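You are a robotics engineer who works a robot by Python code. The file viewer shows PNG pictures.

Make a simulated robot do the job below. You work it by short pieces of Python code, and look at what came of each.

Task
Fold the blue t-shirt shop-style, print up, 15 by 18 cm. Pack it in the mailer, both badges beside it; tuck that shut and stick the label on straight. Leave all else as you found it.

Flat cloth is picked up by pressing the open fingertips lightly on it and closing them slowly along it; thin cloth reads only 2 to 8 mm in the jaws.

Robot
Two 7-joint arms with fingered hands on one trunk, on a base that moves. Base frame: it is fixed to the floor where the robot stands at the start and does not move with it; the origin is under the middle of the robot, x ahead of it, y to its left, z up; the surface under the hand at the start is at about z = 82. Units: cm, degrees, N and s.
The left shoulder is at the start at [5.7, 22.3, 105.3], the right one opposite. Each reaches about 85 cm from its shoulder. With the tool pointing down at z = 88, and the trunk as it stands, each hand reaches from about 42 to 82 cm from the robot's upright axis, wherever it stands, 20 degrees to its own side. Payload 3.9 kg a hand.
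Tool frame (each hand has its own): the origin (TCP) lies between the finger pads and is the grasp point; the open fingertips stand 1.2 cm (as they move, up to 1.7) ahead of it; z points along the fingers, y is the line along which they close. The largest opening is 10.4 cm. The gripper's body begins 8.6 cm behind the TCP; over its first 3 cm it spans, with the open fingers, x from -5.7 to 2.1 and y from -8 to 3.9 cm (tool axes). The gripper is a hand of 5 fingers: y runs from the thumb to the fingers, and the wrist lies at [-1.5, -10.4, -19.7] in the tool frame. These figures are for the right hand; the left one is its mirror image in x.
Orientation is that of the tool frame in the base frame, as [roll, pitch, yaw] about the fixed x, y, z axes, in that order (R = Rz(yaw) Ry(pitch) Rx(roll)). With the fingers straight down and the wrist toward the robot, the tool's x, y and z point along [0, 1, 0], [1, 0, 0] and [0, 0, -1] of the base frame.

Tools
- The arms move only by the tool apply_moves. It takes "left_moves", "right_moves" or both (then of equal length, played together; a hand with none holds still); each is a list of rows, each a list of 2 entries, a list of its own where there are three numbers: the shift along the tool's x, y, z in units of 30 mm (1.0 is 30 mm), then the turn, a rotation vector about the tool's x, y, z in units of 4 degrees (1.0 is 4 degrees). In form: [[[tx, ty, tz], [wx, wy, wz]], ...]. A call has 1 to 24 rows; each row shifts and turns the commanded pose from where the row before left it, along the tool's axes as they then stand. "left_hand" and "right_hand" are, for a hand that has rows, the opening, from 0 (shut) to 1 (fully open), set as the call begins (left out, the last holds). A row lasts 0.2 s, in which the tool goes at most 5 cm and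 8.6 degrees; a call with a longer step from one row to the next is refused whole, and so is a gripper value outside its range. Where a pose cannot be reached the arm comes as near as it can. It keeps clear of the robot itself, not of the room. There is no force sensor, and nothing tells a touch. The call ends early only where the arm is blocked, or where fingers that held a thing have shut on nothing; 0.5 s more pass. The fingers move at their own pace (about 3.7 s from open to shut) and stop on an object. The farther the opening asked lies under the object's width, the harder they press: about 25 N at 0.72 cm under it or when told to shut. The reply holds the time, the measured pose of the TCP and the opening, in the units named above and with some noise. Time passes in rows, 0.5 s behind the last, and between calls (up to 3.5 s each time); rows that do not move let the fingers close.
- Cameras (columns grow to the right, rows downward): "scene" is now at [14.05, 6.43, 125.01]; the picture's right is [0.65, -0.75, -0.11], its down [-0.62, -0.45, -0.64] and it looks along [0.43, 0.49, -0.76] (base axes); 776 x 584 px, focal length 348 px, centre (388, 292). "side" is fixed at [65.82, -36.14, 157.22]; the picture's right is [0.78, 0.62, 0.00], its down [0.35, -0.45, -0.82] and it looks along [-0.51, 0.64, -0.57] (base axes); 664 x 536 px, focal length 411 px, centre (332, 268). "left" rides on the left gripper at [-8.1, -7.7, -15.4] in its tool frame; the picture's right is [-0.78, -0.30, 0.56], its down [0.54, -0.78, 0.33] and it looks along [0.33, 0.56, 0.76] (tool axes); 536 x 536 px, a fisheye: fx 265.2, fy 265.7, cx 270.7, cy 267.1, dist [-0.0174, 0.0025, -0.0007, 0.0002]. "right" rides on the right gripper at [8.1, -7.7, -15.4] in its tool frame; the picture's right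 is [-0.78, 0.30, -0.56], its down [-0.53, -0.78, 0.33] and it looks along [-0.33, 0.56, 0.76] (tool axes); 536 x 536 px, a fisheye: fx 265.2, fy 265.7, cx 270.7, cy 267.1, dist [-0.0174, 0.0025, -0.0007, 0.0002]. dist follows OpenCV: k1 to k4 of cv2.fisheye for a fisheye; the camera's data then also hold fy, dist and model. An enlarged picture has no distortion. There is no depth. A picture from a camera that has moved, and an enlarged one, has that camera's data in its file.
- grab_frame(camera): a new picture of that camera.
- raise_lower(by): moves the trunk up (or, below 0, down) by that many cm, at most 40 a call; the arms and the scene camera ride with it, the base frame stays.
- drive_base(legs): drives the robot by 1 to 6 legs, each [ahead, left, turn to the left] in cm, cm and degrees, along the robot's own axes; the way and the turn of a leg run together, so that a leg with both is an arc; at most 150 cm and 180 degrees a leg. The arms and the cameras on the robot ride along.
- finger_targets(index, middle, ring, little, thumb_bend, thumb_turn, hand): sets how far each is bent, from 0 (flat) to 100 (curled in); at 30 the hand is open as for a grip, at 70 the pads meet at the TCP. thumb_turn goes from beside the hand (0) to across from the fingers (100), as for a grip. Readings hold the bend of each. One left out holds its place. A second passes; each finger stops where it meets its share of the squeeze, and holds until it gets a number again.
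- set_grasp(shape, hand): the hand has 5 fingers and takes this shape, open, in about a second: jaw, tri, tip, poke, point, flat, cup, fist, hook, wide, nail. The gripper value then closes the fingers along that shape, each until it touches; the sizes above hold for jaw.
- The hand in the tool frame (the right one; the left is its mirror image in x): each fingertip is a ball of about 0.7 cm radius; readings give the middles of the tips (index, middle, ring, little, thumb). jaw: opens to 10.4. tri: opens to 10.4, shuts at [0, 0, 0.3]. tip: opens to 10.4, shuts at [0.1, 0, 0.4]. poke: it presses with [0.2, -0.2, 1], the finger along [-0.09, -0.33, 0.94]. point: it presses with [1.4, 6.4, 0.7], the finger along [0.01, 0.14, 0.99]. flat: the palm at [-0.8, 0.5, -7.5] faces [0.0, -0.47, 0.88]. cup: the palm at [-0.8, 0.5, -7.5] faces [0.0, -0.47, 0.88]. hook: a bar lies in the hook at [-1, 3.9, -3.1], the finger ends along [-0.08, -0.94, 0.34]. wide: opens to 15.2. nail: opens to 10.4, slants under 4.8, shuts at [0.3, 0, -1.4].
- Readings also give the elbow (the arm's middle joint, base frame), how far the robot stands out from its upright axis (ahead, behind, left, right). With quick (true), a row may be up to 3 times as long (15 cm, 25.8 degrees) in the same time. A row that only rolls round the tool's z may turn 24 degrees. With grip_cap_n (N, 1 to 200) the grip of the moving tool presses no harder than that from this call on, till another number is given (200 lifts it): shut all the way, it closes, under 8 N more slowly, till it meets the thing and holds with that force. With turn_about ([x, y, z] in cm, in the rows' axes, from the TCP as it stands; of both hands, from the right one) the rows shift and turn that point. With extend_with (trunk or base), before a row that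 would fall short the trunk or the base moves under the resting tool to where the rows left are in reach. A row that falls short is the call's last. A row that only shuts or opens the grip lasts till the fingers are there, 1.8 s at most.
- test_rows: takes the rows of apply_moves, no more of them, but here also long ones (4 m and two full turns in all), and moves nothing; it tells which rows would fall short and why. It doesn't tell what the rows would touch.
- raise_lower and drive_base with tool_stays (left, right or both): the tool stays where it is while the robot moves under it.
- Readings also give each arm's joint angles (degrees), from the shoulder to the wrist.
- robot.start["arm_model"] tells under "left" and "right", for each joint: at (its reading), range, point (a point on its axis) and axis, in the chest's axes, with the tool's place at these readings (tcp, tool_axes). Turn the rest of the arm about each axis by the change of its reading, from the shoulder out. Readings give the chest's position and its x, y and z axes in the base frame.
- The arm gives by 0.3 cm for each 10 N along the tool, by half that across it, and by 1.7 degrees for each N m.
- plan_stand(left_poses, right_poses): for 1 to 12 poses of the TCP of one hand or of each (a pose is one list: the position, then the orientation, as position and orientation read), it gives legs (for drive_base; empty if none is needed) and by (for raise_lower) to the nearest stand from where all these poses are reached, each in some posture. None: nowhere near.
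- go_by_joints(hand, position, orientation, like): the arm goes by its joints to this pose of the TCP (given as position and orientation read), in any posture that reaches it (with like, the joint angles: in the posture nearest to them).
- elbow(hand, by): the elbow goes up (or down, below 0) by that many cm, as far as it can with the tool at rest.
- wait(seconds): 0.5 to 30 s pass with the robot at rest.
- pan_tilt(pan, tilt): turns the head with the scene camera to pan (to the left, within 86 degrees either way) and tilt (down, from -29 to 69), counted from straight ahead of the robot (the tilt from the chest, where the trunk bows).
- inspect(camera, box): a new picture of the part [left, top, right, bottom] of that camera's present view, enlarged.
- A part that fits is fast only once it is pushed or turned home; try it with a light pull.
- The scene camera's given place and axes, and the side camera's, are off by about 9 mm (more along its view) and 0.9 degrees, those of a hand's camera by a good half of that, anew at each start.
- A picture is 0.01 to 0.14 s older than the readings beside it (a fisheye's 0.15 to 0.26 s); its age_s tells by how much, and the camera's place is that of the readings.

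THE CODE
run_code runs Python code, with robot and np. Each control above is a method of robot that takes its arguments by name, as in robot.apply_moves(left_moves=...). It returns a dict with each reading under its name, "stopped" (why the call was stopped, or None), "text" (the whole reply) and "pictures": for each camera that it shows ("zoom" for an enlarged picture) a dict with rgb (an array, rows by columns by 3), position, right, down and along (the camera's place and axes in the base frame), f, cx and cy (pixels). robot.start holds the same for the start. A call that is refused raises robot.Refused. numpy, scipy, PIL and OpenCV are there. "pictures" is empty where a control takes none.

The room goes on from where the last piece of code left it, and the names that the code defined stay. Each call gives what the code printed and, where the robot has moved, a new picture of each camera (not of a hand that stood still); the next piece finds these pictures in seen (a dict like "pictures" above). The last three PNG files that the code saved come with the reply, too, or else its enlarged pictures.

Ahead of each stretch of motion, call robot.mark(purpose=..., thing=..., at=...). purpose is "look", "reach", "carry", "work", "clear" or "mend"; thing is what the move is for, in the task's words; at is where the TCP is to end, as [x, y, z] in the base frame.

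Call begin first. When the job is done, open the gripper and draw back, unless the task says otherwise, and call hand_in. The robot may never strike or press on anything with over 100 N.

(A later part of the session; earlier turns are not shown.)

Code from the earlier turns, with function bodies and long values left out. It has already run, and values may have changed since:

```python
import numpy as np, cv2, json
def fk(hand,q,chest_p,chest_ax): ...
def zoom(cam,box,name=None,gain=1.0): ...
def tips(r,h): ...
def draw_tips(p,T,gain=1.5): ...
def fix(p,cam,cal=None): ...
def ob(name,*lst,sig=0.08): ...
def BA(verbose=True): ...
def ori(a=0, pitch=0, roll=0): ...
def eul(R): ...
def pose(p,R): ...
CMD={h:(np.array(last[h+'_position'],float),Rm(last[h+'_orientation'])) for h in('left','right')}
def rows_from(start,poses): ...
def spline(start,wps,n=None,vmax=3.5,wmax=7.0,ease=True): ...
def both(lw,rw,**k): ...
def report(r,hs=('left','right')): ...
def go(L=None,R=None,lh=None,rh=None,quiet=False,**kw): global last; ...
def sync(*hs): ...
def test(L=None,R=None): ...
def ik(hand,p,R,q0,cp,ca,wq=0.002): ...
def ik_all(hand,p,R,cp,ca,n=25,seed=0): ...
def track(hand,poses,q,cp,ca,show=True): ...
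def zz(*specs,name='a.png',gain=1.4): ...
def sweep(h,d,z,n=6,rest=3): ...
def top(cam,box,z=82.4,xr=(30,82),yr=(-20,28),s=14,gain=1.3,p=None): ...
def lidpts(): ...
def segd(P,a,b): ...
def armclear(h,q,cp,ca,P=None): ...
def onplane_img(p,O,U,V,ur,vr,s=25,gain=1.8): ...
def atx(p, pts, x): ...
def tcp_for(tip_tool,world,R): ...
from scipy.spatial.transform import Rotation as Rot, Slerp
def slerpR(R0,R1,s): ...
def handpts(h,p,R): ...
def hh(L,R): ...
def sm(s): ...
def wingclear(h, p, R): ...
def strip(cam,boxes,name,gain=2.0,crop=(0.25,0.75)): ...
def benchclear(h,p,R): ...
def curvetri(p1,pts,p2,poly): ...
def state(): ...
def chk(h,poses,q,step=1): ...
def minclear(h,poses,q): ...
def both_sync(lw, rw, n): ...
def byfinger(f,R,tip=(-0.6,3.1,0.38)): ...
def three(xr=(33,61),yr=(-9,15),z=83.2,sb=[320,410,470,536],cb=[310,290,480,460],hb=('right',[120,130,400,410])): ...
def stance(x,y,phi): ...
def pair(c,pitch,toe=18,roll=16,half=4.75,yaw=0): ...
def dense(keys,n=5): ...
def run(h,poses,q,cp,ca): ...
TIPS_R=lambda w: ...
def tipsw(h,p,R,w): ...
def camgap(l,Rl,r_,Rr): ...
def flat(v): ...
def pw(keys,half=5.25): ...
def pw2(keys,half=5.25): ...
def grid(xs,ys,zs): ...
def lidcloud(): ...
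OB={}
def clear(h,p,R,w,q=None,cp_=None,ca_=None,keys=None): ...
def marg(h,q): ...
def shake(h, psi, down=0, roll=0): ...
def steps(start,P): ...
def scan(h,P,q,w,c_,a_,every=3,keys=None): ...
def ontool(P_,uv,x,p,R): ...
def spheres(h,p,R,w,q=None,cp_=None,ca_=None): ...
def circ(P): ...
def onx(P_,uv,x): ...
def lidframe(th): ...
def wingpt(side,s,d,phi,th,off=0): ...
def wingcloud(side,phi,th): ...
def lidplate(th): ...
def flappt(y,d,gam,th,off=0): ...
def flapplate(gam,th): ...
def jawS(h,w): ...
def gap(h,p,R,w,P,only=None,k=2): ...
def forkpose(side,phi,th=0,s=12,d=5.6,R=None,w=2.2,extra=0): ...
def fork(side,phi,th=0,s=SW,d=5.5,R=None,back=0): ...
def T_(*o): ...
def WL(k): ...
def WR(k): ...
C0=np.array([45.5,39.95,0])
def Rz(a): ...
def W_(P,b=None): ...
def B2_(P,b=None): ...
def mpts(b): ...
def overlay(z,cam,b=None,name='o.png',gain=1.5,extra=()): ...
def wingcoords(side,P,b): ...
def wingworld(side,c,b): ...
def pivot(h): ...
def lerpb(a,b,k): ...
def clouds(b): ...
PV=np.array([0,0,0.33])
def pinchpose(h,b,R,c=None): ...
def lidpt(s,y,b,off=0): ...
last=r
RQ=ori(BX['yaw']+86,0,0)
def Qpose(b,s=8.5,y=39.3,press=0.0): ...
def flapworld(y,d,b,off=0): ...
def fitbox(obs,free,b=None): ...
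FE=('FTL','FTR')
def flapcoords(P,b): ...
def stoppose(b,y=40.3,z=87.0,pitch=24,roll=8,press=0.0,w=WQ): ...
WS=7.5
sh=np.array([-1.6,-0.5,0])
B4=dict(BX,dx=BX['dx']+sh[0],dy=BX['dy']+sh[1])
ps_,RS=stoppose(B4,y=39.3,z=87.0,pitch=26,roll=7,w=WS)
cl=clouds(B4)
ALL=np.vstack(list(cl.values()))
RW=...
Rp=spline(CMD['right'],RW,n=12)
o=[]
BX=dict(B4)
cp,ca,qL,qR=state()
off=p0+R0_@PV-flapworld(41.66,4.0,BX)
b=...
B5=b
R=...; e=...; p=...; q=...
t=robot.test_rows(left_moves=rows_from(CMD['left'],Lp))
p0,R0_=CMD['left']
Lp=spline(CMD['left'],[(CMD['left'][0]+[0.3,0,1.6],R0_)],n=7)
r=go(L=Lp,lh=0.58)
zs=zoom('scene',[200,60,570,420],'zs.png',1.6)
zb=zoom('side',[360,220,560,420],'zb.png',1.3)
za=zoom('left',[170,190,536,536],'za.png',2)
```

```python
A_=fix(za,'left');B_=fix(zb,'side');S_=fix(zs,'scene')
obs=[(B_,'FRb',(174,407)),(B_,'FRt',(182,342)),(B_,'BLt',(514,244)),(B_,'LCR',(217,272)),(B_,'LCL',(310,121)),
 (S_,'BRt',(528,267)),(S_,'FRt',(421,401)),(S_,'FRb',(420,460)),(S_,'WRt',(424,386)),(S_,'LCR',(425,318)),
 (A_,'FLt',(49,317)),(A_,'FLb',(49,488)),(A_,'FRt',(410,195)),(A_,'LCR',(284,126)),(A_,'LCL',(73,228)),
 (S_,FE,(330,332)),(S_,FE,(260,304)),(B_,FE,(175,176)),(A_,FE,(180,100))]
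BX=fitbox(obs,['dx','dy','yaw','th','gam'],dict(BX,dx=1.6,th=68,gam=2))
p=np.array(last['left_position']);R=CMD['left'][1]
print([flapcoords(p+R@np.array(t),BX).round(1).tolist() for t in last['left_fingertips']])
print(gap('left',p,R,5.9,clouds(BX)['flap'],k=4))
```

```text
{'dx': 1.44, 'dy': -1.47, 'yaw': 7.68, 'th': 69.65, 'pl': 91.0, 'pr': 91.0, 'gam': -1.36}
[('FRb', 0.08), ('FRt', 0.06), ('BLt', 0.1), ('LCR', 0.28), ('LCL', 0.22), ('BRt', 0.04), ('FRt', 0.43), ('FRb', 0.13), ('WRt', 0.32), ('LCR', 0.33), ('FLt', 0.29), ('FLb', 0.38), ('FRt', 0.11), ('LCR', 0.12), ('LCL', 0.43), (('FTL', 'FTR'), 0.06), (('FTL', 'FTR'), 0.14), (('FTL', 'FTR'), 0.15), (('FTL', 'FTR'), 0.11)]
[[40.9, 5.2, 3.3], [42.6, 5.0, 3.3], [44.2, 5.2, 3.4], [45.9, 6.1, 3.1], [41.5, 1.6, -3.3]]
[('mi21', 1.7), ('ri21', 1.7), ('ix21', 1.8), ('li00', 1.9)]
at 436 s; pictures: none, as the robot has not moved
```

```python
R0_=CMD['left'][1]
pt=flapworld(41.3,3.5,BX,3.3); print(pt,CMD['left'][0])
robot.mark(purpose='work',thing='mailer',at=pt.round(1).tolist())
r=go(L=spline(CMD['left'],[(pt,R0_)],n=4),lh=0.8,quiet=True)
r=robot.finger_targets(index=85,middle=85,ring=84,little=80,thumb_bend=37,thumb_turn=100,hand='left'); last=r
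print(r['left_bend'],r['left_fingertips'],r['left_position'],r['stopped'])
p=np.array(last['left_position']);R=CMD['left'][1]
print([flapcoords(p+R@np.array(t),BX).round(1).tolist() for t in last['left_fingertips']])
zb=zoom('side',[370,220,470,320],'zb.png',1.3)
za=zoom('left',[170,190,400,440],'za.png',2)
```

```text
[ 35.83494281  38.33939597 101.77776942] [34.25468382 38.3679069  98.82710853]
[71.0, 71.0, 71.0, 64.0, 38.0, 99.0] [[-0.69, 0.83, 0.06], [1.12, 1.07, -0.38], [2.73, 0.88, -0.66], [4.5, 1.21, -0.87], [0.0, -5.11, 0.32]] [35.93, 38.3, 101.67] None
[[40.6, 3.8, 4.0], [42.4, 4.1, 4.1], [44.0, 4.1, 3.8], [45.8, 4.2, 4.1], [41.1, 0.7, -1.1]]
at 438 s; pictures: scene, left, side, zb.png, za.png
```

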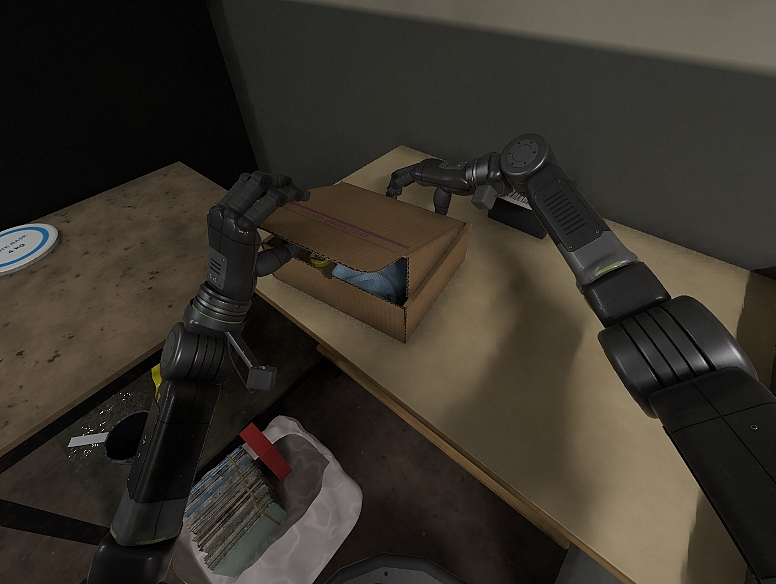

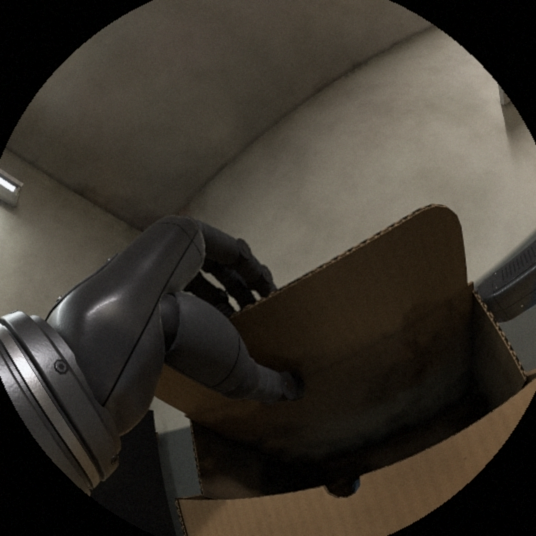

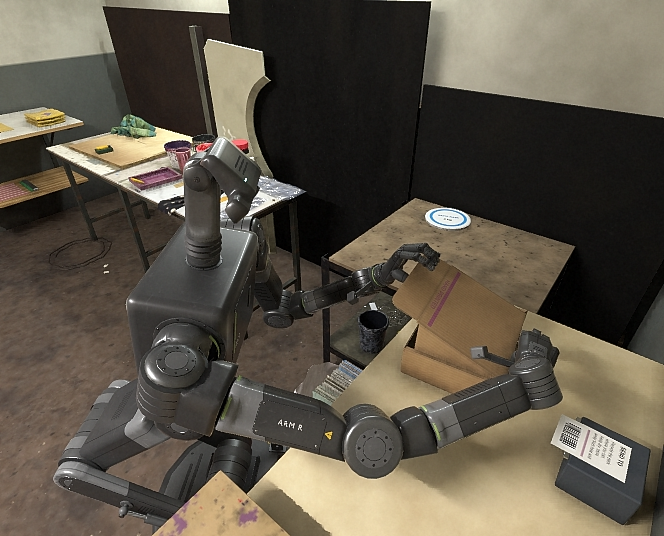

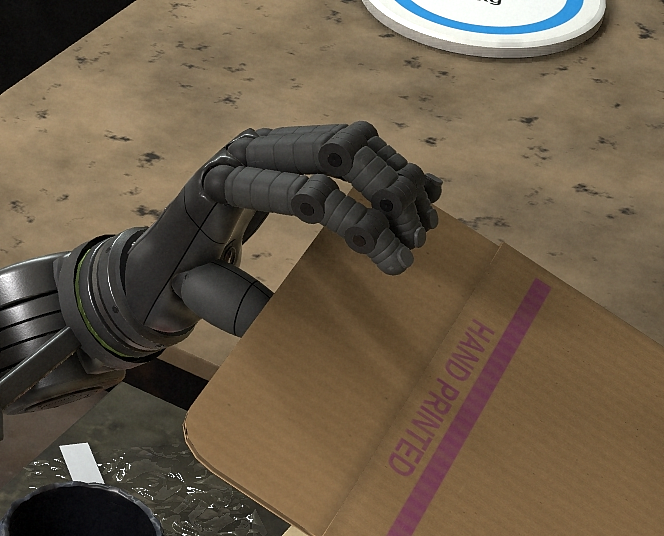

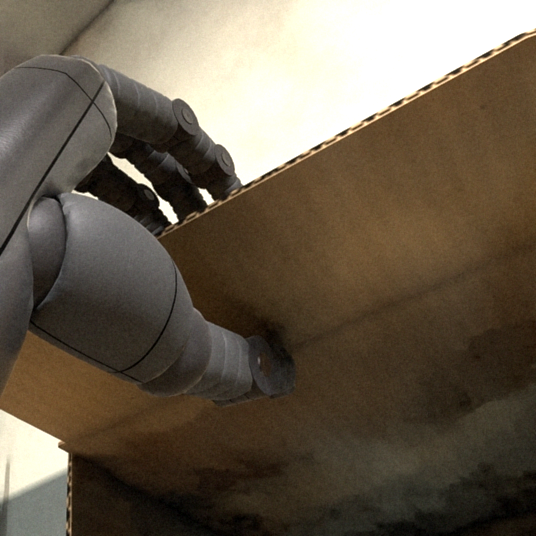

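```python
g=robot.grab_frame(camera='left'); print(g['text'][:600])
zb=zoom('side',[370,220,470,320],'zb.png',1.3)
za=zoom('left',[170,190,400,440],'za.png',2)
```

```text
taken
at 438 s; pictures: zb.png, za.png
```

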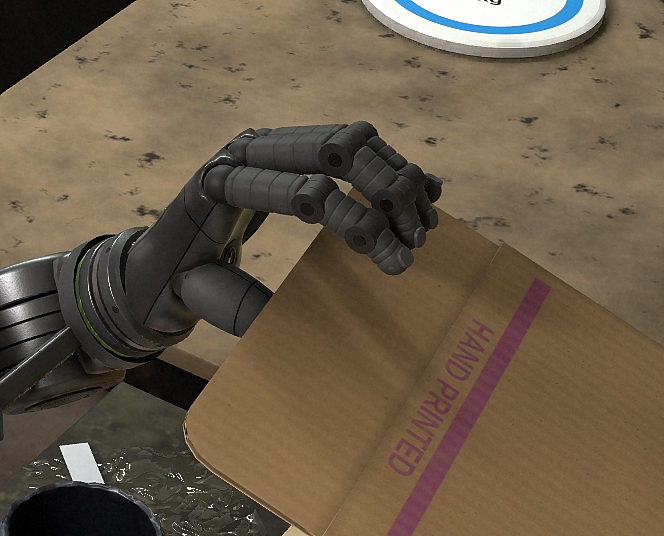

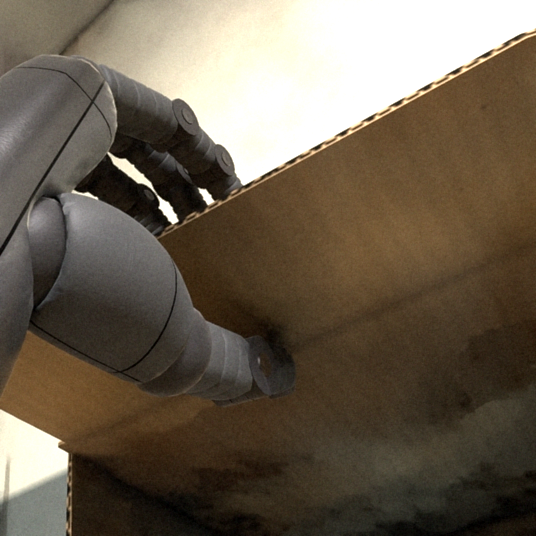

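```python
r=robot.finger_targets(index=85,middle=85,ring=84,little=78,hand='left'); last=r
print(r['text'][:700])
p=np.array(last['left_position']);R=CMD['left'][1]
print([flapcoords(p+R@np.array(t),BX).round(1).tolist() for t in last['left_fingertips']])
zb=zoom('side',[370,220,470,320],'zb.png',1.3)
za=zoom('left',[170,190,400,440],'za.png',2)
```

```text
clock: 439.6
left_position: [35.93, 38.3, 101.67]
left_orientation: [84.0, -0.2, 91.1]
left_opening: 2.88
left_shape: fingers
left_bend: [83.0, 85.0, 84.0, 61.0, 43.0, 99.0]
left_fingertips: [[-0.42, -1.51, -2.2], [0.95, -1.28, -2.74], [2.36, -1.58, -2.89], [4.51, 1.49, -0.93], [0.0, -5.11, 0.32]]
left_joint angles: [16.7, 16.7, -3.0, 118.8, -33.9, 19.3, 67.3]
left_elbow: [-6.7, 28.8, 74.2]
right_position: [58.81, 39.17, 86.96]
right_orientation: [153.7, -6.2, -171.9]
right_opening: 7.41
right_shape: jaw
right_bend: [41.0, 41.0, 41.0, 41.0, 42.0, 99.0]
right_fingertips: [[0.59, 4.37, 0.37], [-1.09, 4.54, 0.34], [-2.81, 4.55, 0.09], [-4.2, 4.58, -1.39], [-0.04, -4.46, 0.32]]
right_joint angle
[[41.1, 4.7, 0.9], [42.5, 5.1, 0.9], [43.9, 4.9, 0.6], [45.9, 4.4, 4.3], [41.1, 0.7, -1.1]]
at 440 s; pictures: scene, left, side, zb.png, za.png
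```

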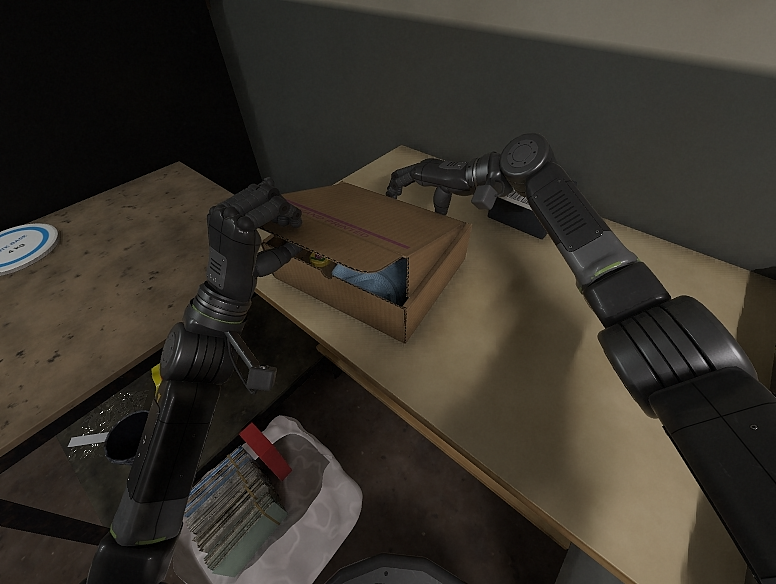

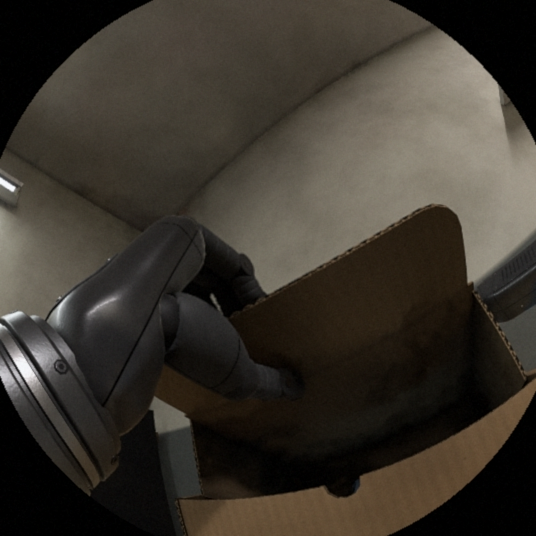

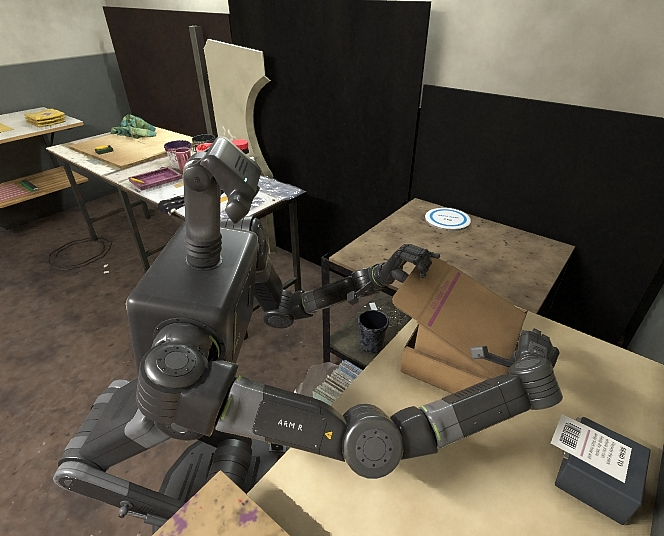

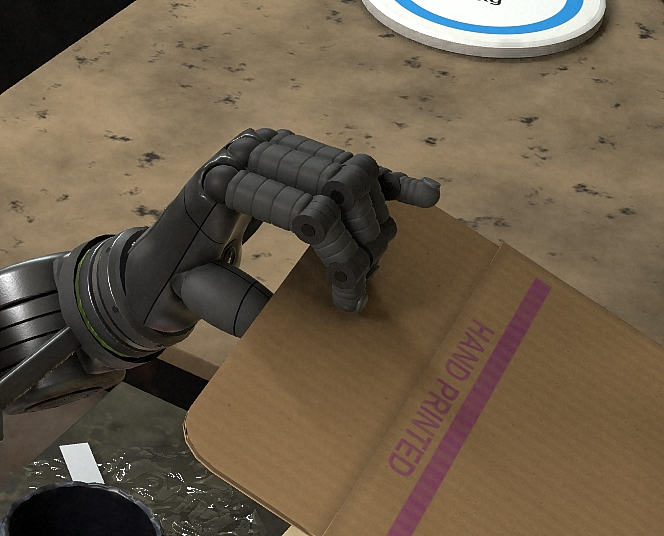

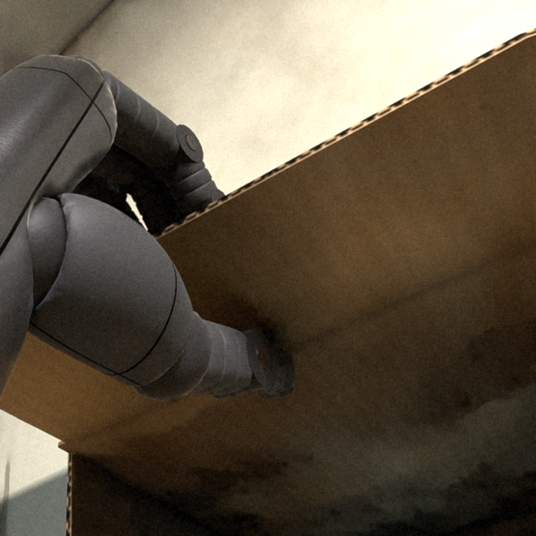

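```python
r=robot.finger_targets(thumb_bend=58,hand='left'); last=r
print(r['left_bend'],r['left_fingertips'],r['left_position'],r['left_orientation'],r['stopped'])
zs=zoom('scene',[200,60,570,420],'zs.png',1.6)
zb=zoom('side',[360,220,560,420],'zb.png',1.3)
za=zoom('left',[150,170,536,536],'za.png',2)
```

```text
[86.0, 85.0, 85.0, 60.0, 58.0, 100.0] [[-0.37, -1.81, -2.75], [0.97, -1.41, -2.8], [2.44, -1.76, -3.09], [4.44, 1.57, -0.85], [0.17, -3.3, 0.43]] [35.9, 38.33, 101.72] [84.6, -0.3, 90.8] None
at 441 s; pictures: scene, left, side, zs.png, zb.png, za.png
```

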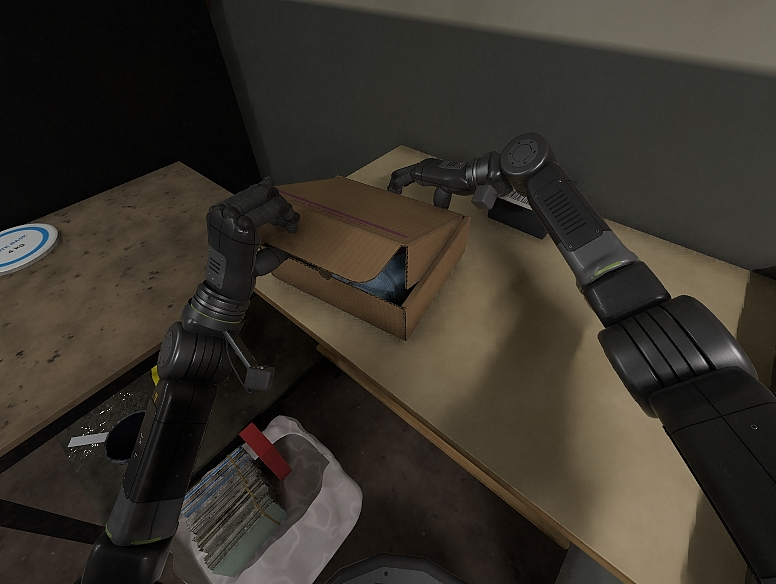

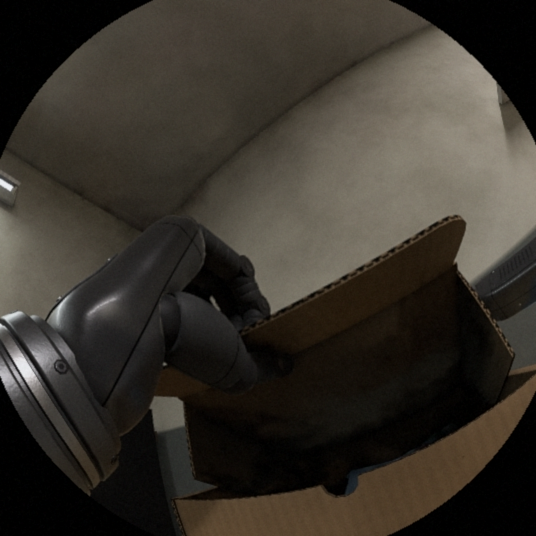

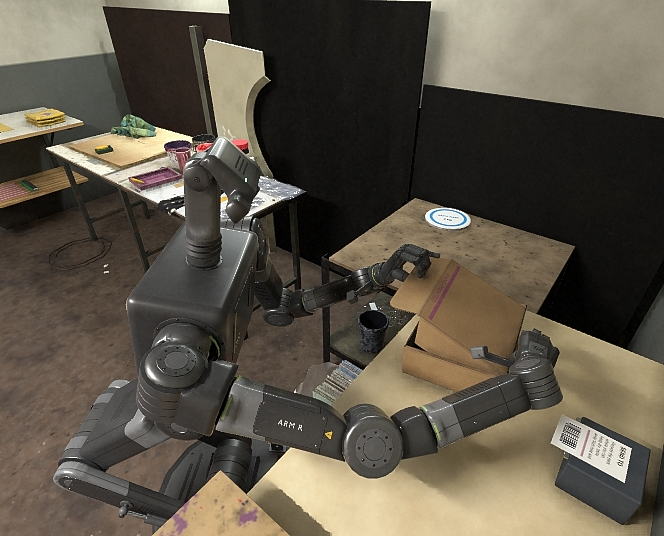

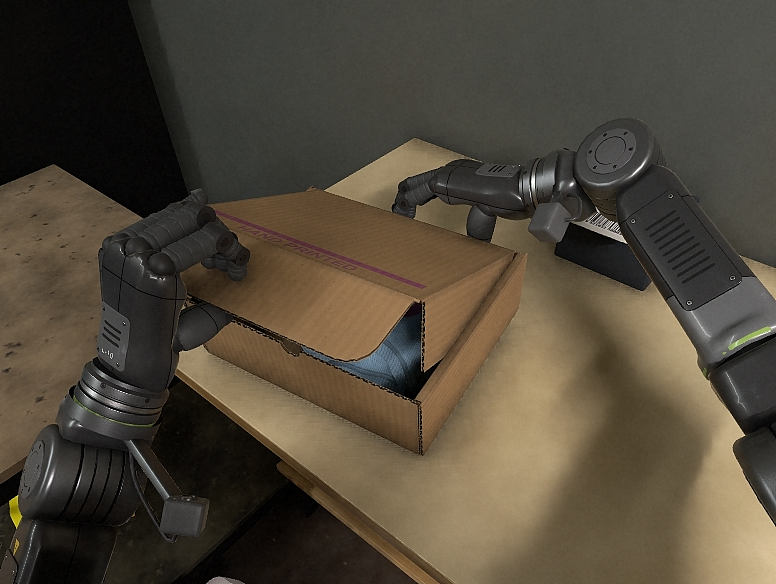

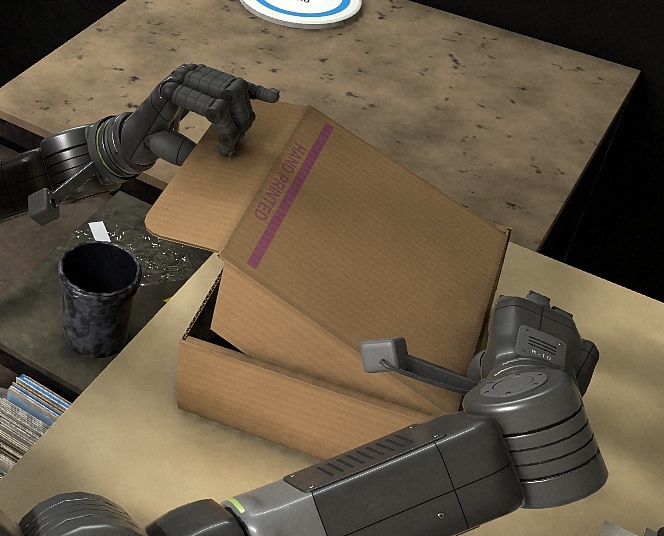

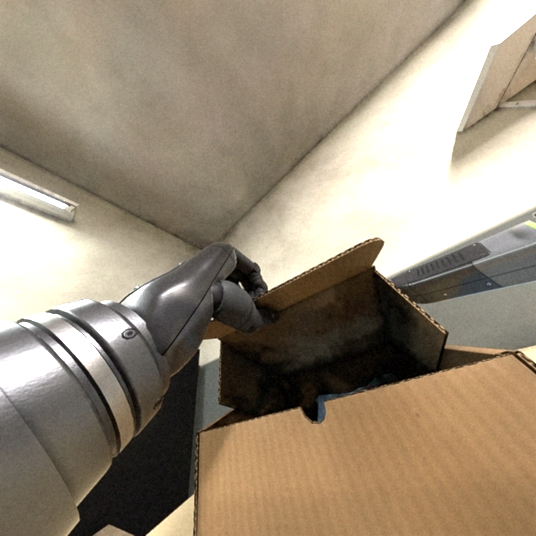

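```python
PF=np.array([34.8,0,82.1])
def Ry_(a): return Rot.from_euler('y',a,degrees=True).as_matrix()
def W_(P,b=None):
    b=b or BX; P=(np.array(P,float)-PF)@Ry_(-b.get('tilt',0)).T+PF
    return (P-C0)@Rz(b['yaw']).T+C0+[b['dx'],b['dy'],0]
def B2_(P,b=None):
    b=b or BX; P=(np.array(P,float)-C0-[b['dx'],b['dy'],0])@Rz(b['yaw'])+C0
    return (P-PF)@Ry_(-b.get('tilt',0))+PF
A_=fix(za,'left');B_=fix(zb,'side');S_=fix(zs,'scene')
obs=[(B_,'FRb',(178,407)),(B_,'FRt',(180,341)),(B_,'BLt',(512,229)),(B_,'LCR',(220,255)),(B_,'LCL',(308,106)),(B_,'WRt',(211,329)),
 (S_,'BRt',(527,255)),(S_,'FRt',(419,402)),(S_,'FRb',(421,456)),(S_,'WRt',(422,373)),(S_,'LCR',(421,300)),(S_,'BLt',(311,186)),
 (A_,'FLt',(197,433)),(A_,'FRt',(519,351)),(A_,'LCR',(375,266)),(A_,'WRt',(446,331)),(A_,'WLt',(220,403)),
 (S_,FE,(320,356)),(S_,FE,(240,320)),(B_,FE,(165,188)),(A_,FE,(330,260))]
BX=fitbox(obs,['dx','dy','yaw','th','gam','tilt'],dict(BX,tilt=3,th=68,gam=30))
p=np.array(last['left_position']);R=CMD['left'][1]
print([flapcoords(p+R@np.array(t),BX).round(1).tolist() for t in last['left_fingertips']])
p=np.array(last['right_position']);R=CMD['right'][1]
print([B2_(p+R@np.array(t),BX).round(1).tolist() for t in last['right_fingertips']])
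overlay(zb,'side',name='o1.png',gain=1.2)
```

```text
{'dx': 1.61, 'dy': -1.17, 'yaw': 8.41, 'th': 64.86, 'pl': 91.0, 'pr': 91.0, 'gam': 26.55, 'tilt': 4.25}
[('FRb', 0.06), ('FRt', 0.11), ('BLt', 0.26), ('LCR', 0.24), ('LCL', 0.11), ('WRt', 0.29), ('BRt', 0.17), ('FRt', 0.45), ('FRb', 0.17), ('WRt', 0.23), ('LCR', 0.35), ('BLt', 0.09), ('FLt', 0.07), ('FRt', 0.58), ('LCR', 0.06), ('WRt', 0.7), ('WLt', 0.22), (('FTL', 'FTR'), 0.14), (('FTL', 'FTR'), 0.13), (('FTL', 'FTR'), 0.13), (('FTL', 'FTR'), 0.07)]
[[41.1, 4.1, 0.9], [42.4, 4.0, 1.3], [43.9, 4.1, 0.9], [45.7, 1.6, 4.2], [41.2, 0.9, -0.6]]
[[57.2, 42.7, 87.0], [58.9, 42.8, 86.8], [60.6, 42.7, 86.7], [62.2, 42.1, 87.7], [57.0, 34.8, 83.1]]
at 441 s; pictures: o1.png
```

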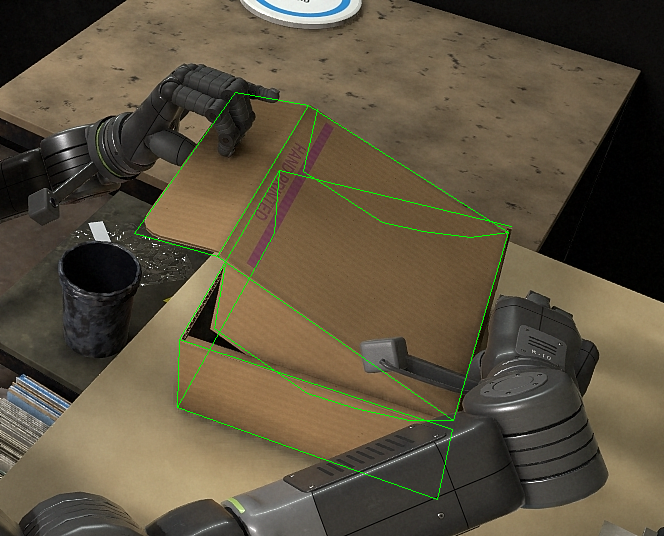

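```python
cp,ca,qL,qR=state()
def crease(b,y=41.6): return flapworld(y,0,b)
p0,R0_=CMD['left']; c0=crease(BX); ct=(c0-p0)@R0_
pr0,Rr0=CMD['right']
ex=Rz(BX['yaw'])@[1,0,0]; ey=Rz(BX['yaw'])@[0,1,0]
B6=dict(BX,tilt=0.0,th=56.5,dx=BX['dx']+0.0)
back0=W_([56.25,39,87],BX)@ex; back1=W_([56.25,39,87],B6)@ex; print(back0,back1)
B6['dx']+=(back0-back1+0.2)*ex[0]; B6['dy']+=(back0-back1+0.2)*ex[1]
Lp=[];Rp=[]
for k,kt in [(0.0,0.0),(0.03,0.15),(0.1,0.45),(0.22,0.8),(0.4,1),(0.6,1),(0.78,1),(0.92,1),(1,1)]:
    ab=(BX['th']+BX['tilt'])*(1-k)+B6['th']*k-BX['tilt']*kt*(1-k)
    b=lerpb(BX,B6,kt); b['th']=ab-b['tilt']
    R=Rot.from_rotvec(-ey*np.radians(8*k)).as_matrix()@R0_
    Lp.append((crease(b)+0.6*ex-R@ct,R)); Rp.append((pr0+[0,0,-1.45*kt],Rr0))
print([p.round(1).tolist() for p,R in Lp], R[:,2].round(2))
t=robot.test_rows(left_moves=rows_from(CMD['left'],Lp),right_moves=rows_from(CMD['right'],Rp)); assert 'every row' in t['text'],t['text']
r=go(L=Lp,R=Rp)
print(r['left_bend'],r['left_fingertips'])
zs=zoom('scene',[200,60,570,420],'zs.png',1.6)
zb=zoom('side',[360,220,560,420],'zb.png',1.3)
B6['gam']=47
overlay(zb,'side',B6,name='o1.png',gain=1.2)
```

```text
62.60802449223048 63.02980437939849
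[[36.4, 38.4, 101.8], [36.6, 38.5, 101.9], [37.0, 38.5, 102.1], [37.5, 38.6, 102.3], [37.9, 38.6, 102.6], [38.1, 38.7, 103.1], [38.3, 38.7, 103.5], [38.5, 38.7, 103.9], [38.6, 38.7, 104.1]] [0.97 0.01 0.24]
t 443.5 stopped: None
  left [ 38.53  38.71 104.12] err [-0.06 -0.04  0.07] [-0.   0.5  0.2] open 2.01 bend [85.0, 85.0, 84.0, 59.0, 58.0, 100.0] elbow [-1.1, 27.1, 74.1] q [23.3, 8.4, -2.3, 111.4, -33.1, 26.2, 61.8]
     tips [[36.39, 38.33, 102.03], [36.11, 39.66, 102.12], [35.96, 41.13, 102.0], [37.28, 43.31, 105.7], [39.71, 38.96, 101.01]]
  right [58.91 39.16 85.84] err [ 0.12 -0.08  0.29] [0.2 0.1 0.1] open 7.5 bend [40.0, 41.0, 41.0, 41.0, 42.0, 99.0] elbow [45.8, -2.3, 95.19] q [79.2, 5.2, -40.2, 39.1, 89.7, -57.7, -50.3]
     tips [[57.94, 43.29, 87.53], [59.59, 43.51, 87.42], [61.32, 43.65, 87.46], [62.93, 43.24, 88.63], [59.23, 35.31, 83.58]]
[85.0, 85.0, 84.0, 59.0, 58.0, 100.0] [[-0.37, -1.53, -2.57], [0.97, -1.41, -2.8], [2.44, -1.52, -2.95], [4.65, 1.72, -0.77], [0.17, -3.3, 0.43]]
at 444 s; pictures: scene, right, left, side, zs.png, zb.png, o1.png
```

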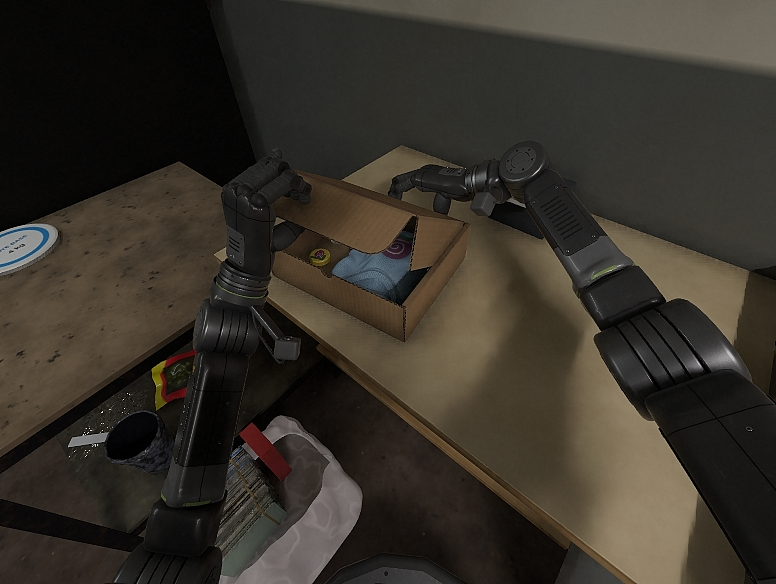

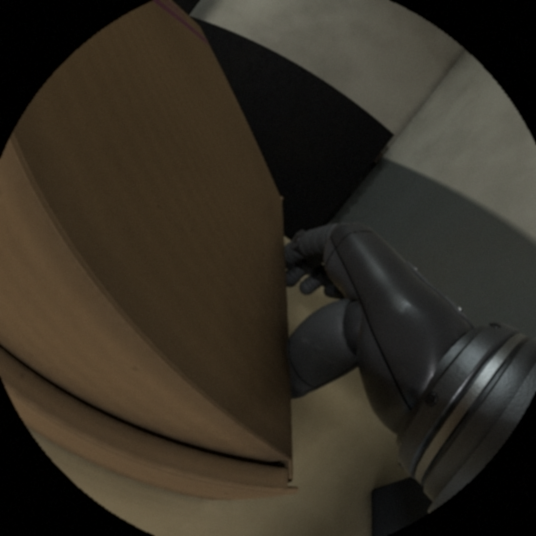

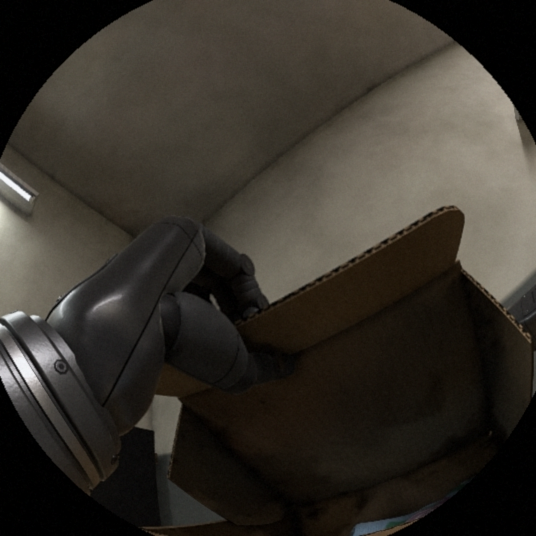

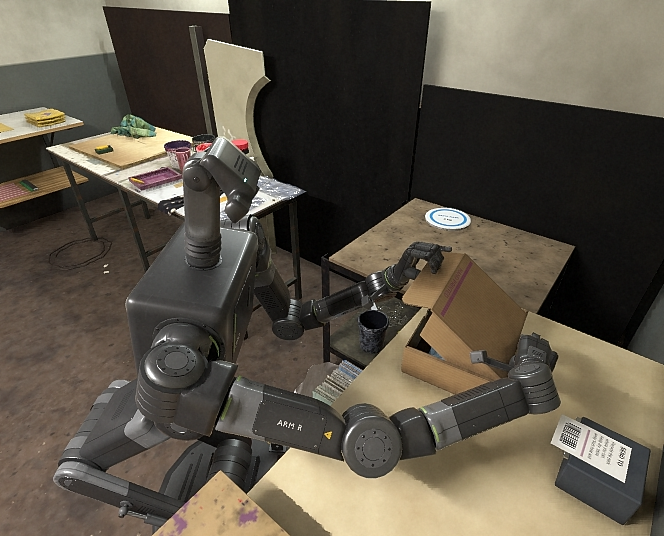

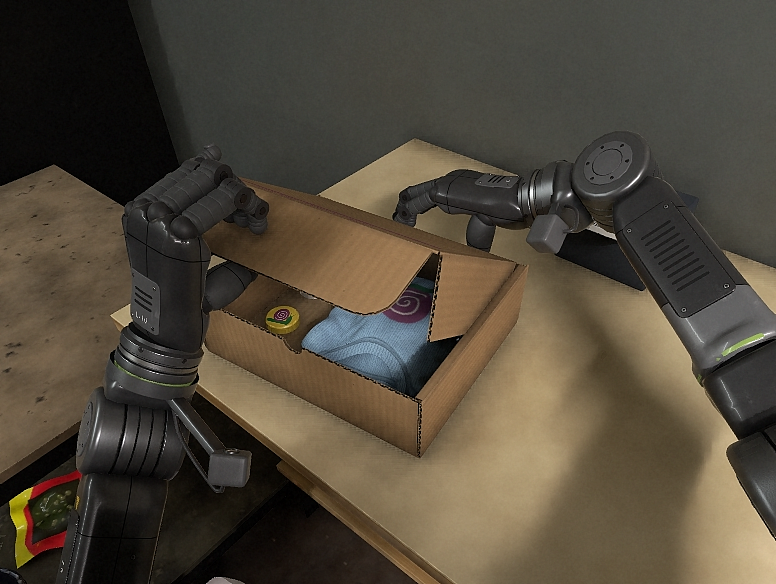

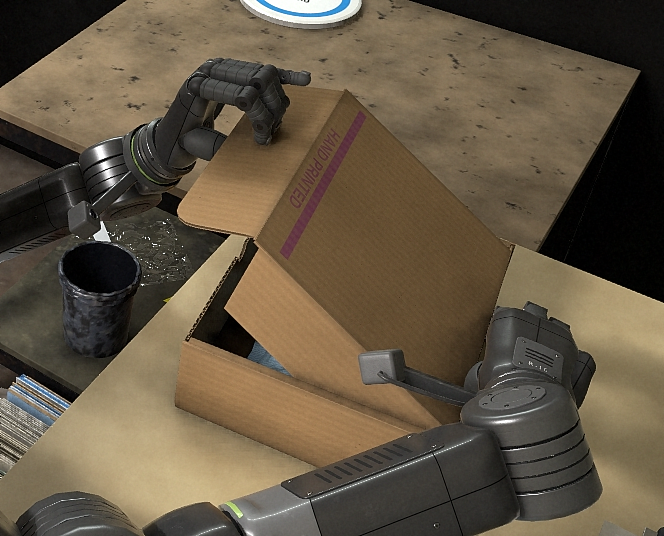

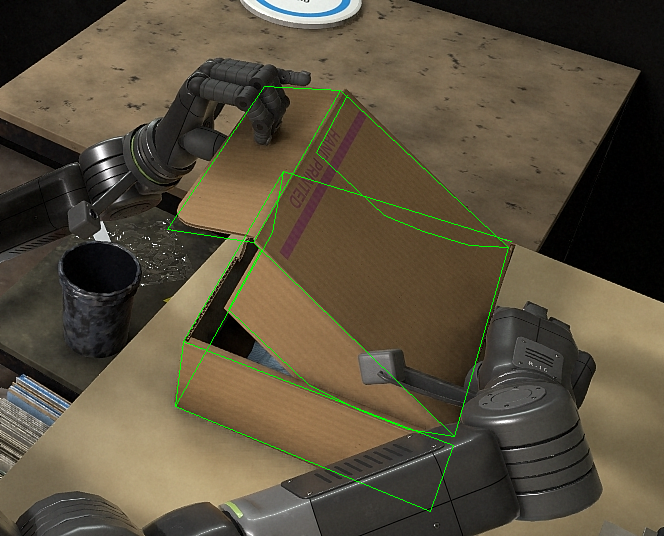

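```python
BX=dict(B6,gam=48,th=56.3)
r=robot.finger_targets(thumb_bend=25,hand='left'); last=r
print(r['left_bend'],r['left_fingertips'],r['left_position'],r['left_orientation'],r['stopped'])
zs=zoom('scene',[200,60,570,420],'zs.png',1.6)
zb=zoom('side',[360,220,560,420],'zb.png',1.3)
overlay(zb,'side',BX,name='o1.png',gain=1.2)
```

```text
[85.0, 85.0, 84.0, 59.0, 30.0, 97.0] [[-0.52, -1.62, -2.65], [0.97, -1.41, -2.8], [2.4, -1.48, -3.03], [4.44, 1.78, -0.82], [-0.01, -6.33, 0.04]] [38.65, 38.75, 104.02] [76.1, -0.9, 91.4] None
at 445 s; pictures: scene, left, side, zs.png, zb.png, o1.png
```

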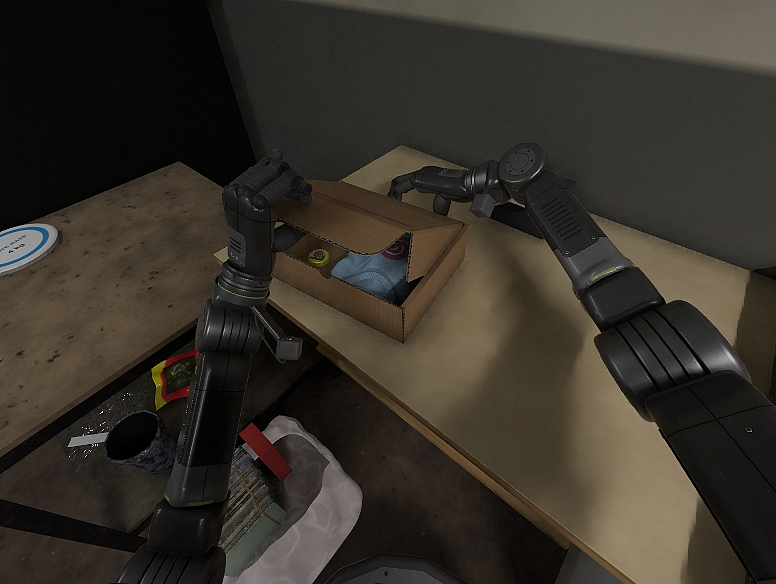

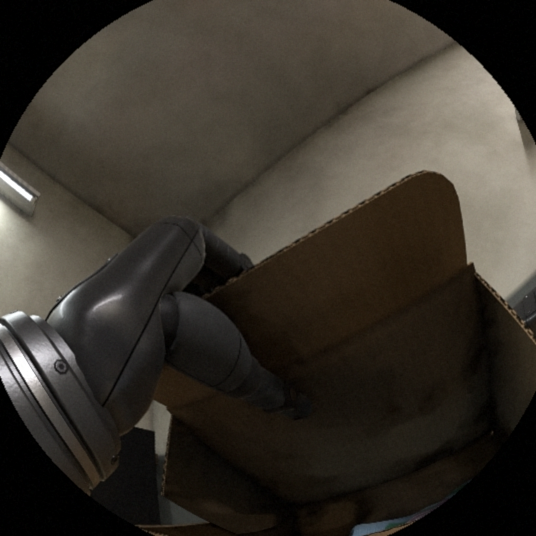

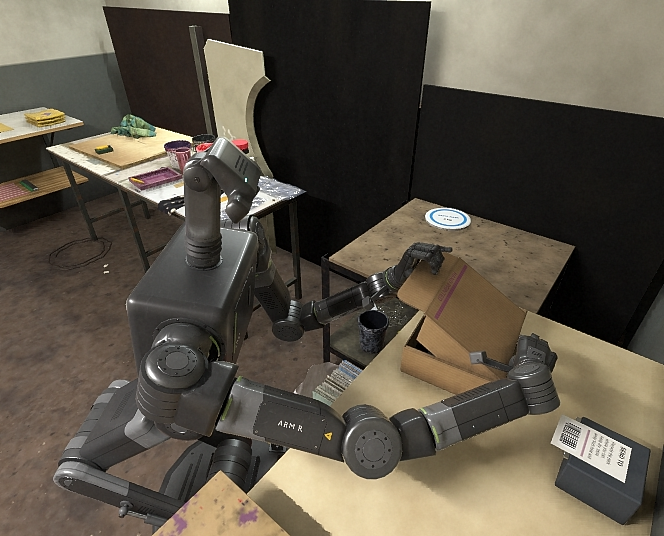

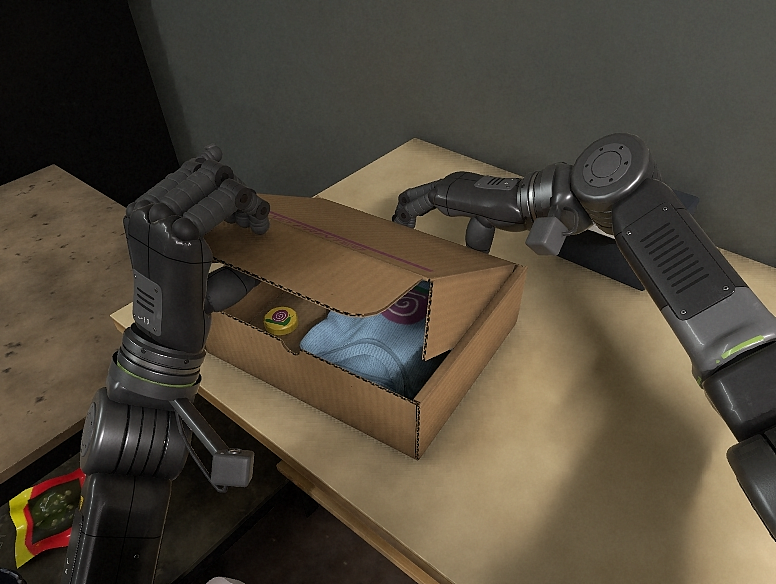

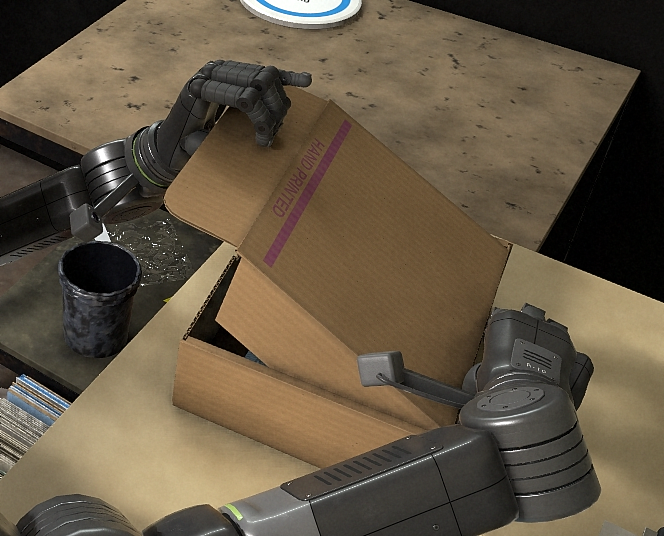

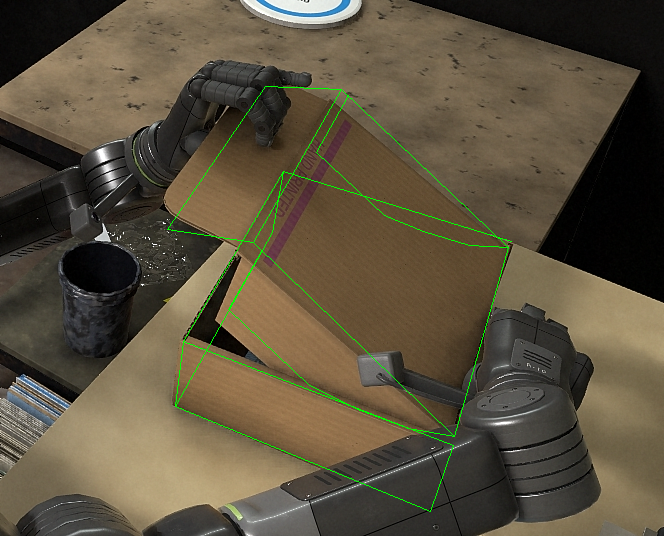

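```python
import inspect as _i
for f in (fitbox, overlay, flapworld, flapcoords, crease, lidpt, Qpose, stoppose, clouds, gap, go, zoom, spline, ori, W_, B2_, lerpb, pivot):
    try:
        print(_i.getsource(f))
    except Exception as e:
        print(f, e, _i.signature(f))
print(BX)
zb=zoom('side',[360,220,560,420],'zb')
zs=zoom('scene',[200,60,570,420],'zs')
```

```text
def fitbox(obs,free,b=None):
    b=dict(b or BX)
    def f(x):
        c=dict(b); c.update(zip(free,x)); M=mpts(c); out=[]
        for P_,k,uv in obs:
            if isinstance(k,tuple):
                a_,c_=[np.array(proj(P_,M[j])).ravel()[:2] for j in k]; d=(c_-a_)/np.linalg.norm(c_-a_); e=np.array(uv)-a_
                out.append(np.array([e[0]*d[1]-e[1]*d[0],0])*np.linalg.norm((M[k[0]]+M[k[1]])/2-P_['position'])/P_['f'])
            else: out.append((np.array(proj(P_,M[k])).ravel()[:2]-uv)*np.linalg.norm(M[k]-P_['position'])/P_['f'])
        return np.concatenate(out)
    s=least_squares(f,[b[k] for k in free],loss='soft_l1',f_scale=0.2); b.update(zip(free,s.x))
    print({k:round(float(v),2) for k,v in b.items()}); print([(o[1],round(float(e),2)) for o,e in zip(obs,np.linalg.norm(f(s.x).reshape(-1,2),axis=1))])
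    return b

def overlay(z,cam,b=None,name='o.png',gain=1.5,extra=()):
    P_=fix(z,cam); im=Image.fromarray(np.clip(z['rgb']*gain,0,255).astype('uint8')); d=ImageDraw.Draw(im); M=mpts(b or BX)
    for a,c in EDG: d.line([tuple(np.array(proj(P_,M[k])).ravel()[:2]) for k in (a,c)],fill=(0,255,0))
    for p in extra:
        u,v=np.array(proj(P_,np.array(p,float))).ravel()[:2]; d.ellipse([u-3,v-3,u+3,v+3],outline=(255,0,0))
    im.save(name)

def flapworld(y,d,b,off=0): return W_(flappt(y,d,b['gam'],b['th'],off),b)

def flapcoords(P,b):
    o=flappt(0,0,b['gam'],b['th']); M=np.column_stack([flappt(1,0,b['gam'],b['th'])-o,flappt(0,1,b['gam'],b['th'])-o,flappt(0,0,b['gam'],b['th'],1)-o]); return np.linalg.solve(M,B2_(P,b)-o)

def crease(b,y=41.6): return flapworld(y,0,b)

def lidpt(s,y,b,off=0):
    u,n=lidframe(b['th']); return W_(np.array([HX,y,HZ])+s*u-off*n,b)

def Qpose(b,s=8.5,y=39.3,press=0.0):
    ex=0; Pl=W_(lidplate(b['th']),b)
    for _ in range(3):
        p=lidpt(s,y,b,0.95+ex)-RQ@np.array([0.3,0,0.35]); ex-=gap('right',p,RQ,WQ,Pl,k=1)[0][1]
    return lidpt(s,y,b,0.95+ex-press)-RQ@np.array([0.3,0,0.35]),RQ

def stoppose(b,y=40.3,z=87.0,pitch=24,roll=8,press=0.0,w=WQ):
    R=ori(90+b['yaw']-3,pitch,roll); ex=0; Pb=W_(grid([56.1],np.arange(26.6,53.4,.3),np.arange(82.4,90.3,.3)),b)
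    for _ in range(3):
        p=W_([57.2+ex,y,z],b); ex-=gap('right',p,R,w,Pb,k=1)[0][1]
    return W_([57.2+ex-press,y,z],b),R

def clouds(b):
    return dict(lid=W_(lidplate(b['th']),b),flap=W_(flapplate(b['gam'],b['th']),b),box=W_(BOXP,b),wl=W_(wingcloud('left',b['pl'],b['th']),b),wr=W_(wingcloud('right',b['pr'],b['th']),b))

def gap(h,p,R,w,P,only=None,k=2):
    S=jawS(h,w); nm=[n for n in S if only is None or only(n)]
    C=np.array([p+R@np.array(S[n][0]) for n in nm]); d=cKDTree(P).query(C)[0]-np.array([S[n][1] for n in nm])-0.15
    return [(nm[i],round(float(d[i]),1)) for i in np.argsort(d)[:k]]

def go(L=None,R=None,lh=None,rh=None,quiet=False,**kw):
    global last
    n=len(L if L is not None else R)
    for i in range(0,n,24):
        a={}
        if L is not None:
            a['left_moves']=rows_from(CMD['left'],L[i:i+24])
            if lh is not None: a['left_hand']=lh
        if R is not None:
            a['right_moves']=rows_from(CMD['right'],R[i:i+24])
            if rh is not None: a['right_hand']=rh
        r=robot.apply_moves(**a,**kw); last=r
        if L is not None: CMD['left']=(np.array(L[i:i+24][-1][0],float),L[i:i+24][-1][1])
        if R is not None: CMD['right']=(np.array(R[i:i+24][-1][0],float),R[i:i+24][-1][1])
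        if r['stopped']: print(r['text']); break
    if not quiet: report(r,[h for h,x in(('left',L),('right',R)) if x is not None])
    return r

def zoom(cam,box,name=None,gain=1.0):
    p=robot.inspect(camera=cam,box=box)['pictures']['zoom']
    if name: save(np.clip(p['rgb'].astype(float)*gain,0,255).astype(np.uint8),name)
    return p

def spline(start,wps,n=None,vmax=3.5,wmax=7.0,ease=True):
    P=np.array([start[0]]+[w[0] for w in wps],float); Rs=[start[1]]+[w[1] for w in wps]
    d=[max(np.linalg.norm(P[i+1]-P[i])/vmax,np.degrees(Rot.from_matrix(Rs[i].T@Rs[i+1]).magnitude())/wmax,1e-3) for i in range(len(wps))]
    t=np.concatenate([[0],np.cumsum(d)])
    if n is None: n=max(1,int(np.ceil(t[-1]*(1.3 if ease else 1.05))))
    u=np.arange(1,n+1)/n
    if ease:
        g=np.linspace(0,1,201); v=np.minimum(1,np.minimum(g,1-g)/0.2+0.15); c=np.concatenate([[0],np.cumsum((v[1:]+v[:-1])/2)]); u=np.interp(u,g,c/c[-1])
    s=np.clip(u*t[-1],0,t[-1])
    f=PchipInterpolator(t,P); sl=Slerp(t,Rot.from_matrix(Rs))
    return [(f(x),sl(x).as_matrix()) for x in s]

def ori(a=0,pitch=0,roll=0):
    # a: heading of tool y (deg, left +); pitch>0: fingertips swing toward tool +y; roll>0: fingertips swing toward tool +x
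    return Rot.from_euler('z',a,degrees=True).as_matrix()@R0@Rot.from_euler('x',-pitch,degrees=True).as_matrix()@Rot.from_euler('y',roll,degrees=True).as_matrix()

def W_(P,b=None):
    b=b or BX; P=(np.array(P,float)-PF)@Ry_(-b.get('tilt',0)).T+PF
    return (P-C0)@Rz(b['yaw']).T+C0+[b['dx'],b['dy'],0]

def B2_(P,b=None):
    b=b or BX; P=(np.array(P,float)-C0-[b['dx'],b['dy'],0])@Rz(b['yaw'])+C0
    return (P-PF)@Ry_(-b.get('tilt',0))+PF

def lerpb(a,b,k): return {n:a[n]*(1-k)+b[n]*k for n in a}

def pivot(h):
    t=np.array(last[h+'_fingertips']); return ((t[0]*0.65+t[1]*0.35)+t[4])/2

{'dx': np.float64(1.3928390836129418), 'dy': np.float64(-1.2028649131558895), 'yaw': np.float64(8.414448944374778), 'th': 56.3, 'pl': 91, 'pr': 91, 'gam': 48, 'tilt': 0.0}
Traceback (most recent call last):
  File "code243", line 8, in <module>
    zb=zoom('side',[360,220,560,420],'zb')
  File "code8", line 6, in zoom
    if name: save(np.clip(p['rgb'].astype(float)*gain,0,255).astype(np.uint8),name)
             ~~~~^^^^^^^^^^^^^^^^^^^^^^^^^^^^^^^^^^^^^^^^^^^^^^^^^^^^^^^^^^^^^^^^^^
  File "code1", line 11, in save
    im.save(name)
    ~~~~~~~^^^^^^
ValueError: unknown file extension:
at 445 s; pictures: 817_zoom.png
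```

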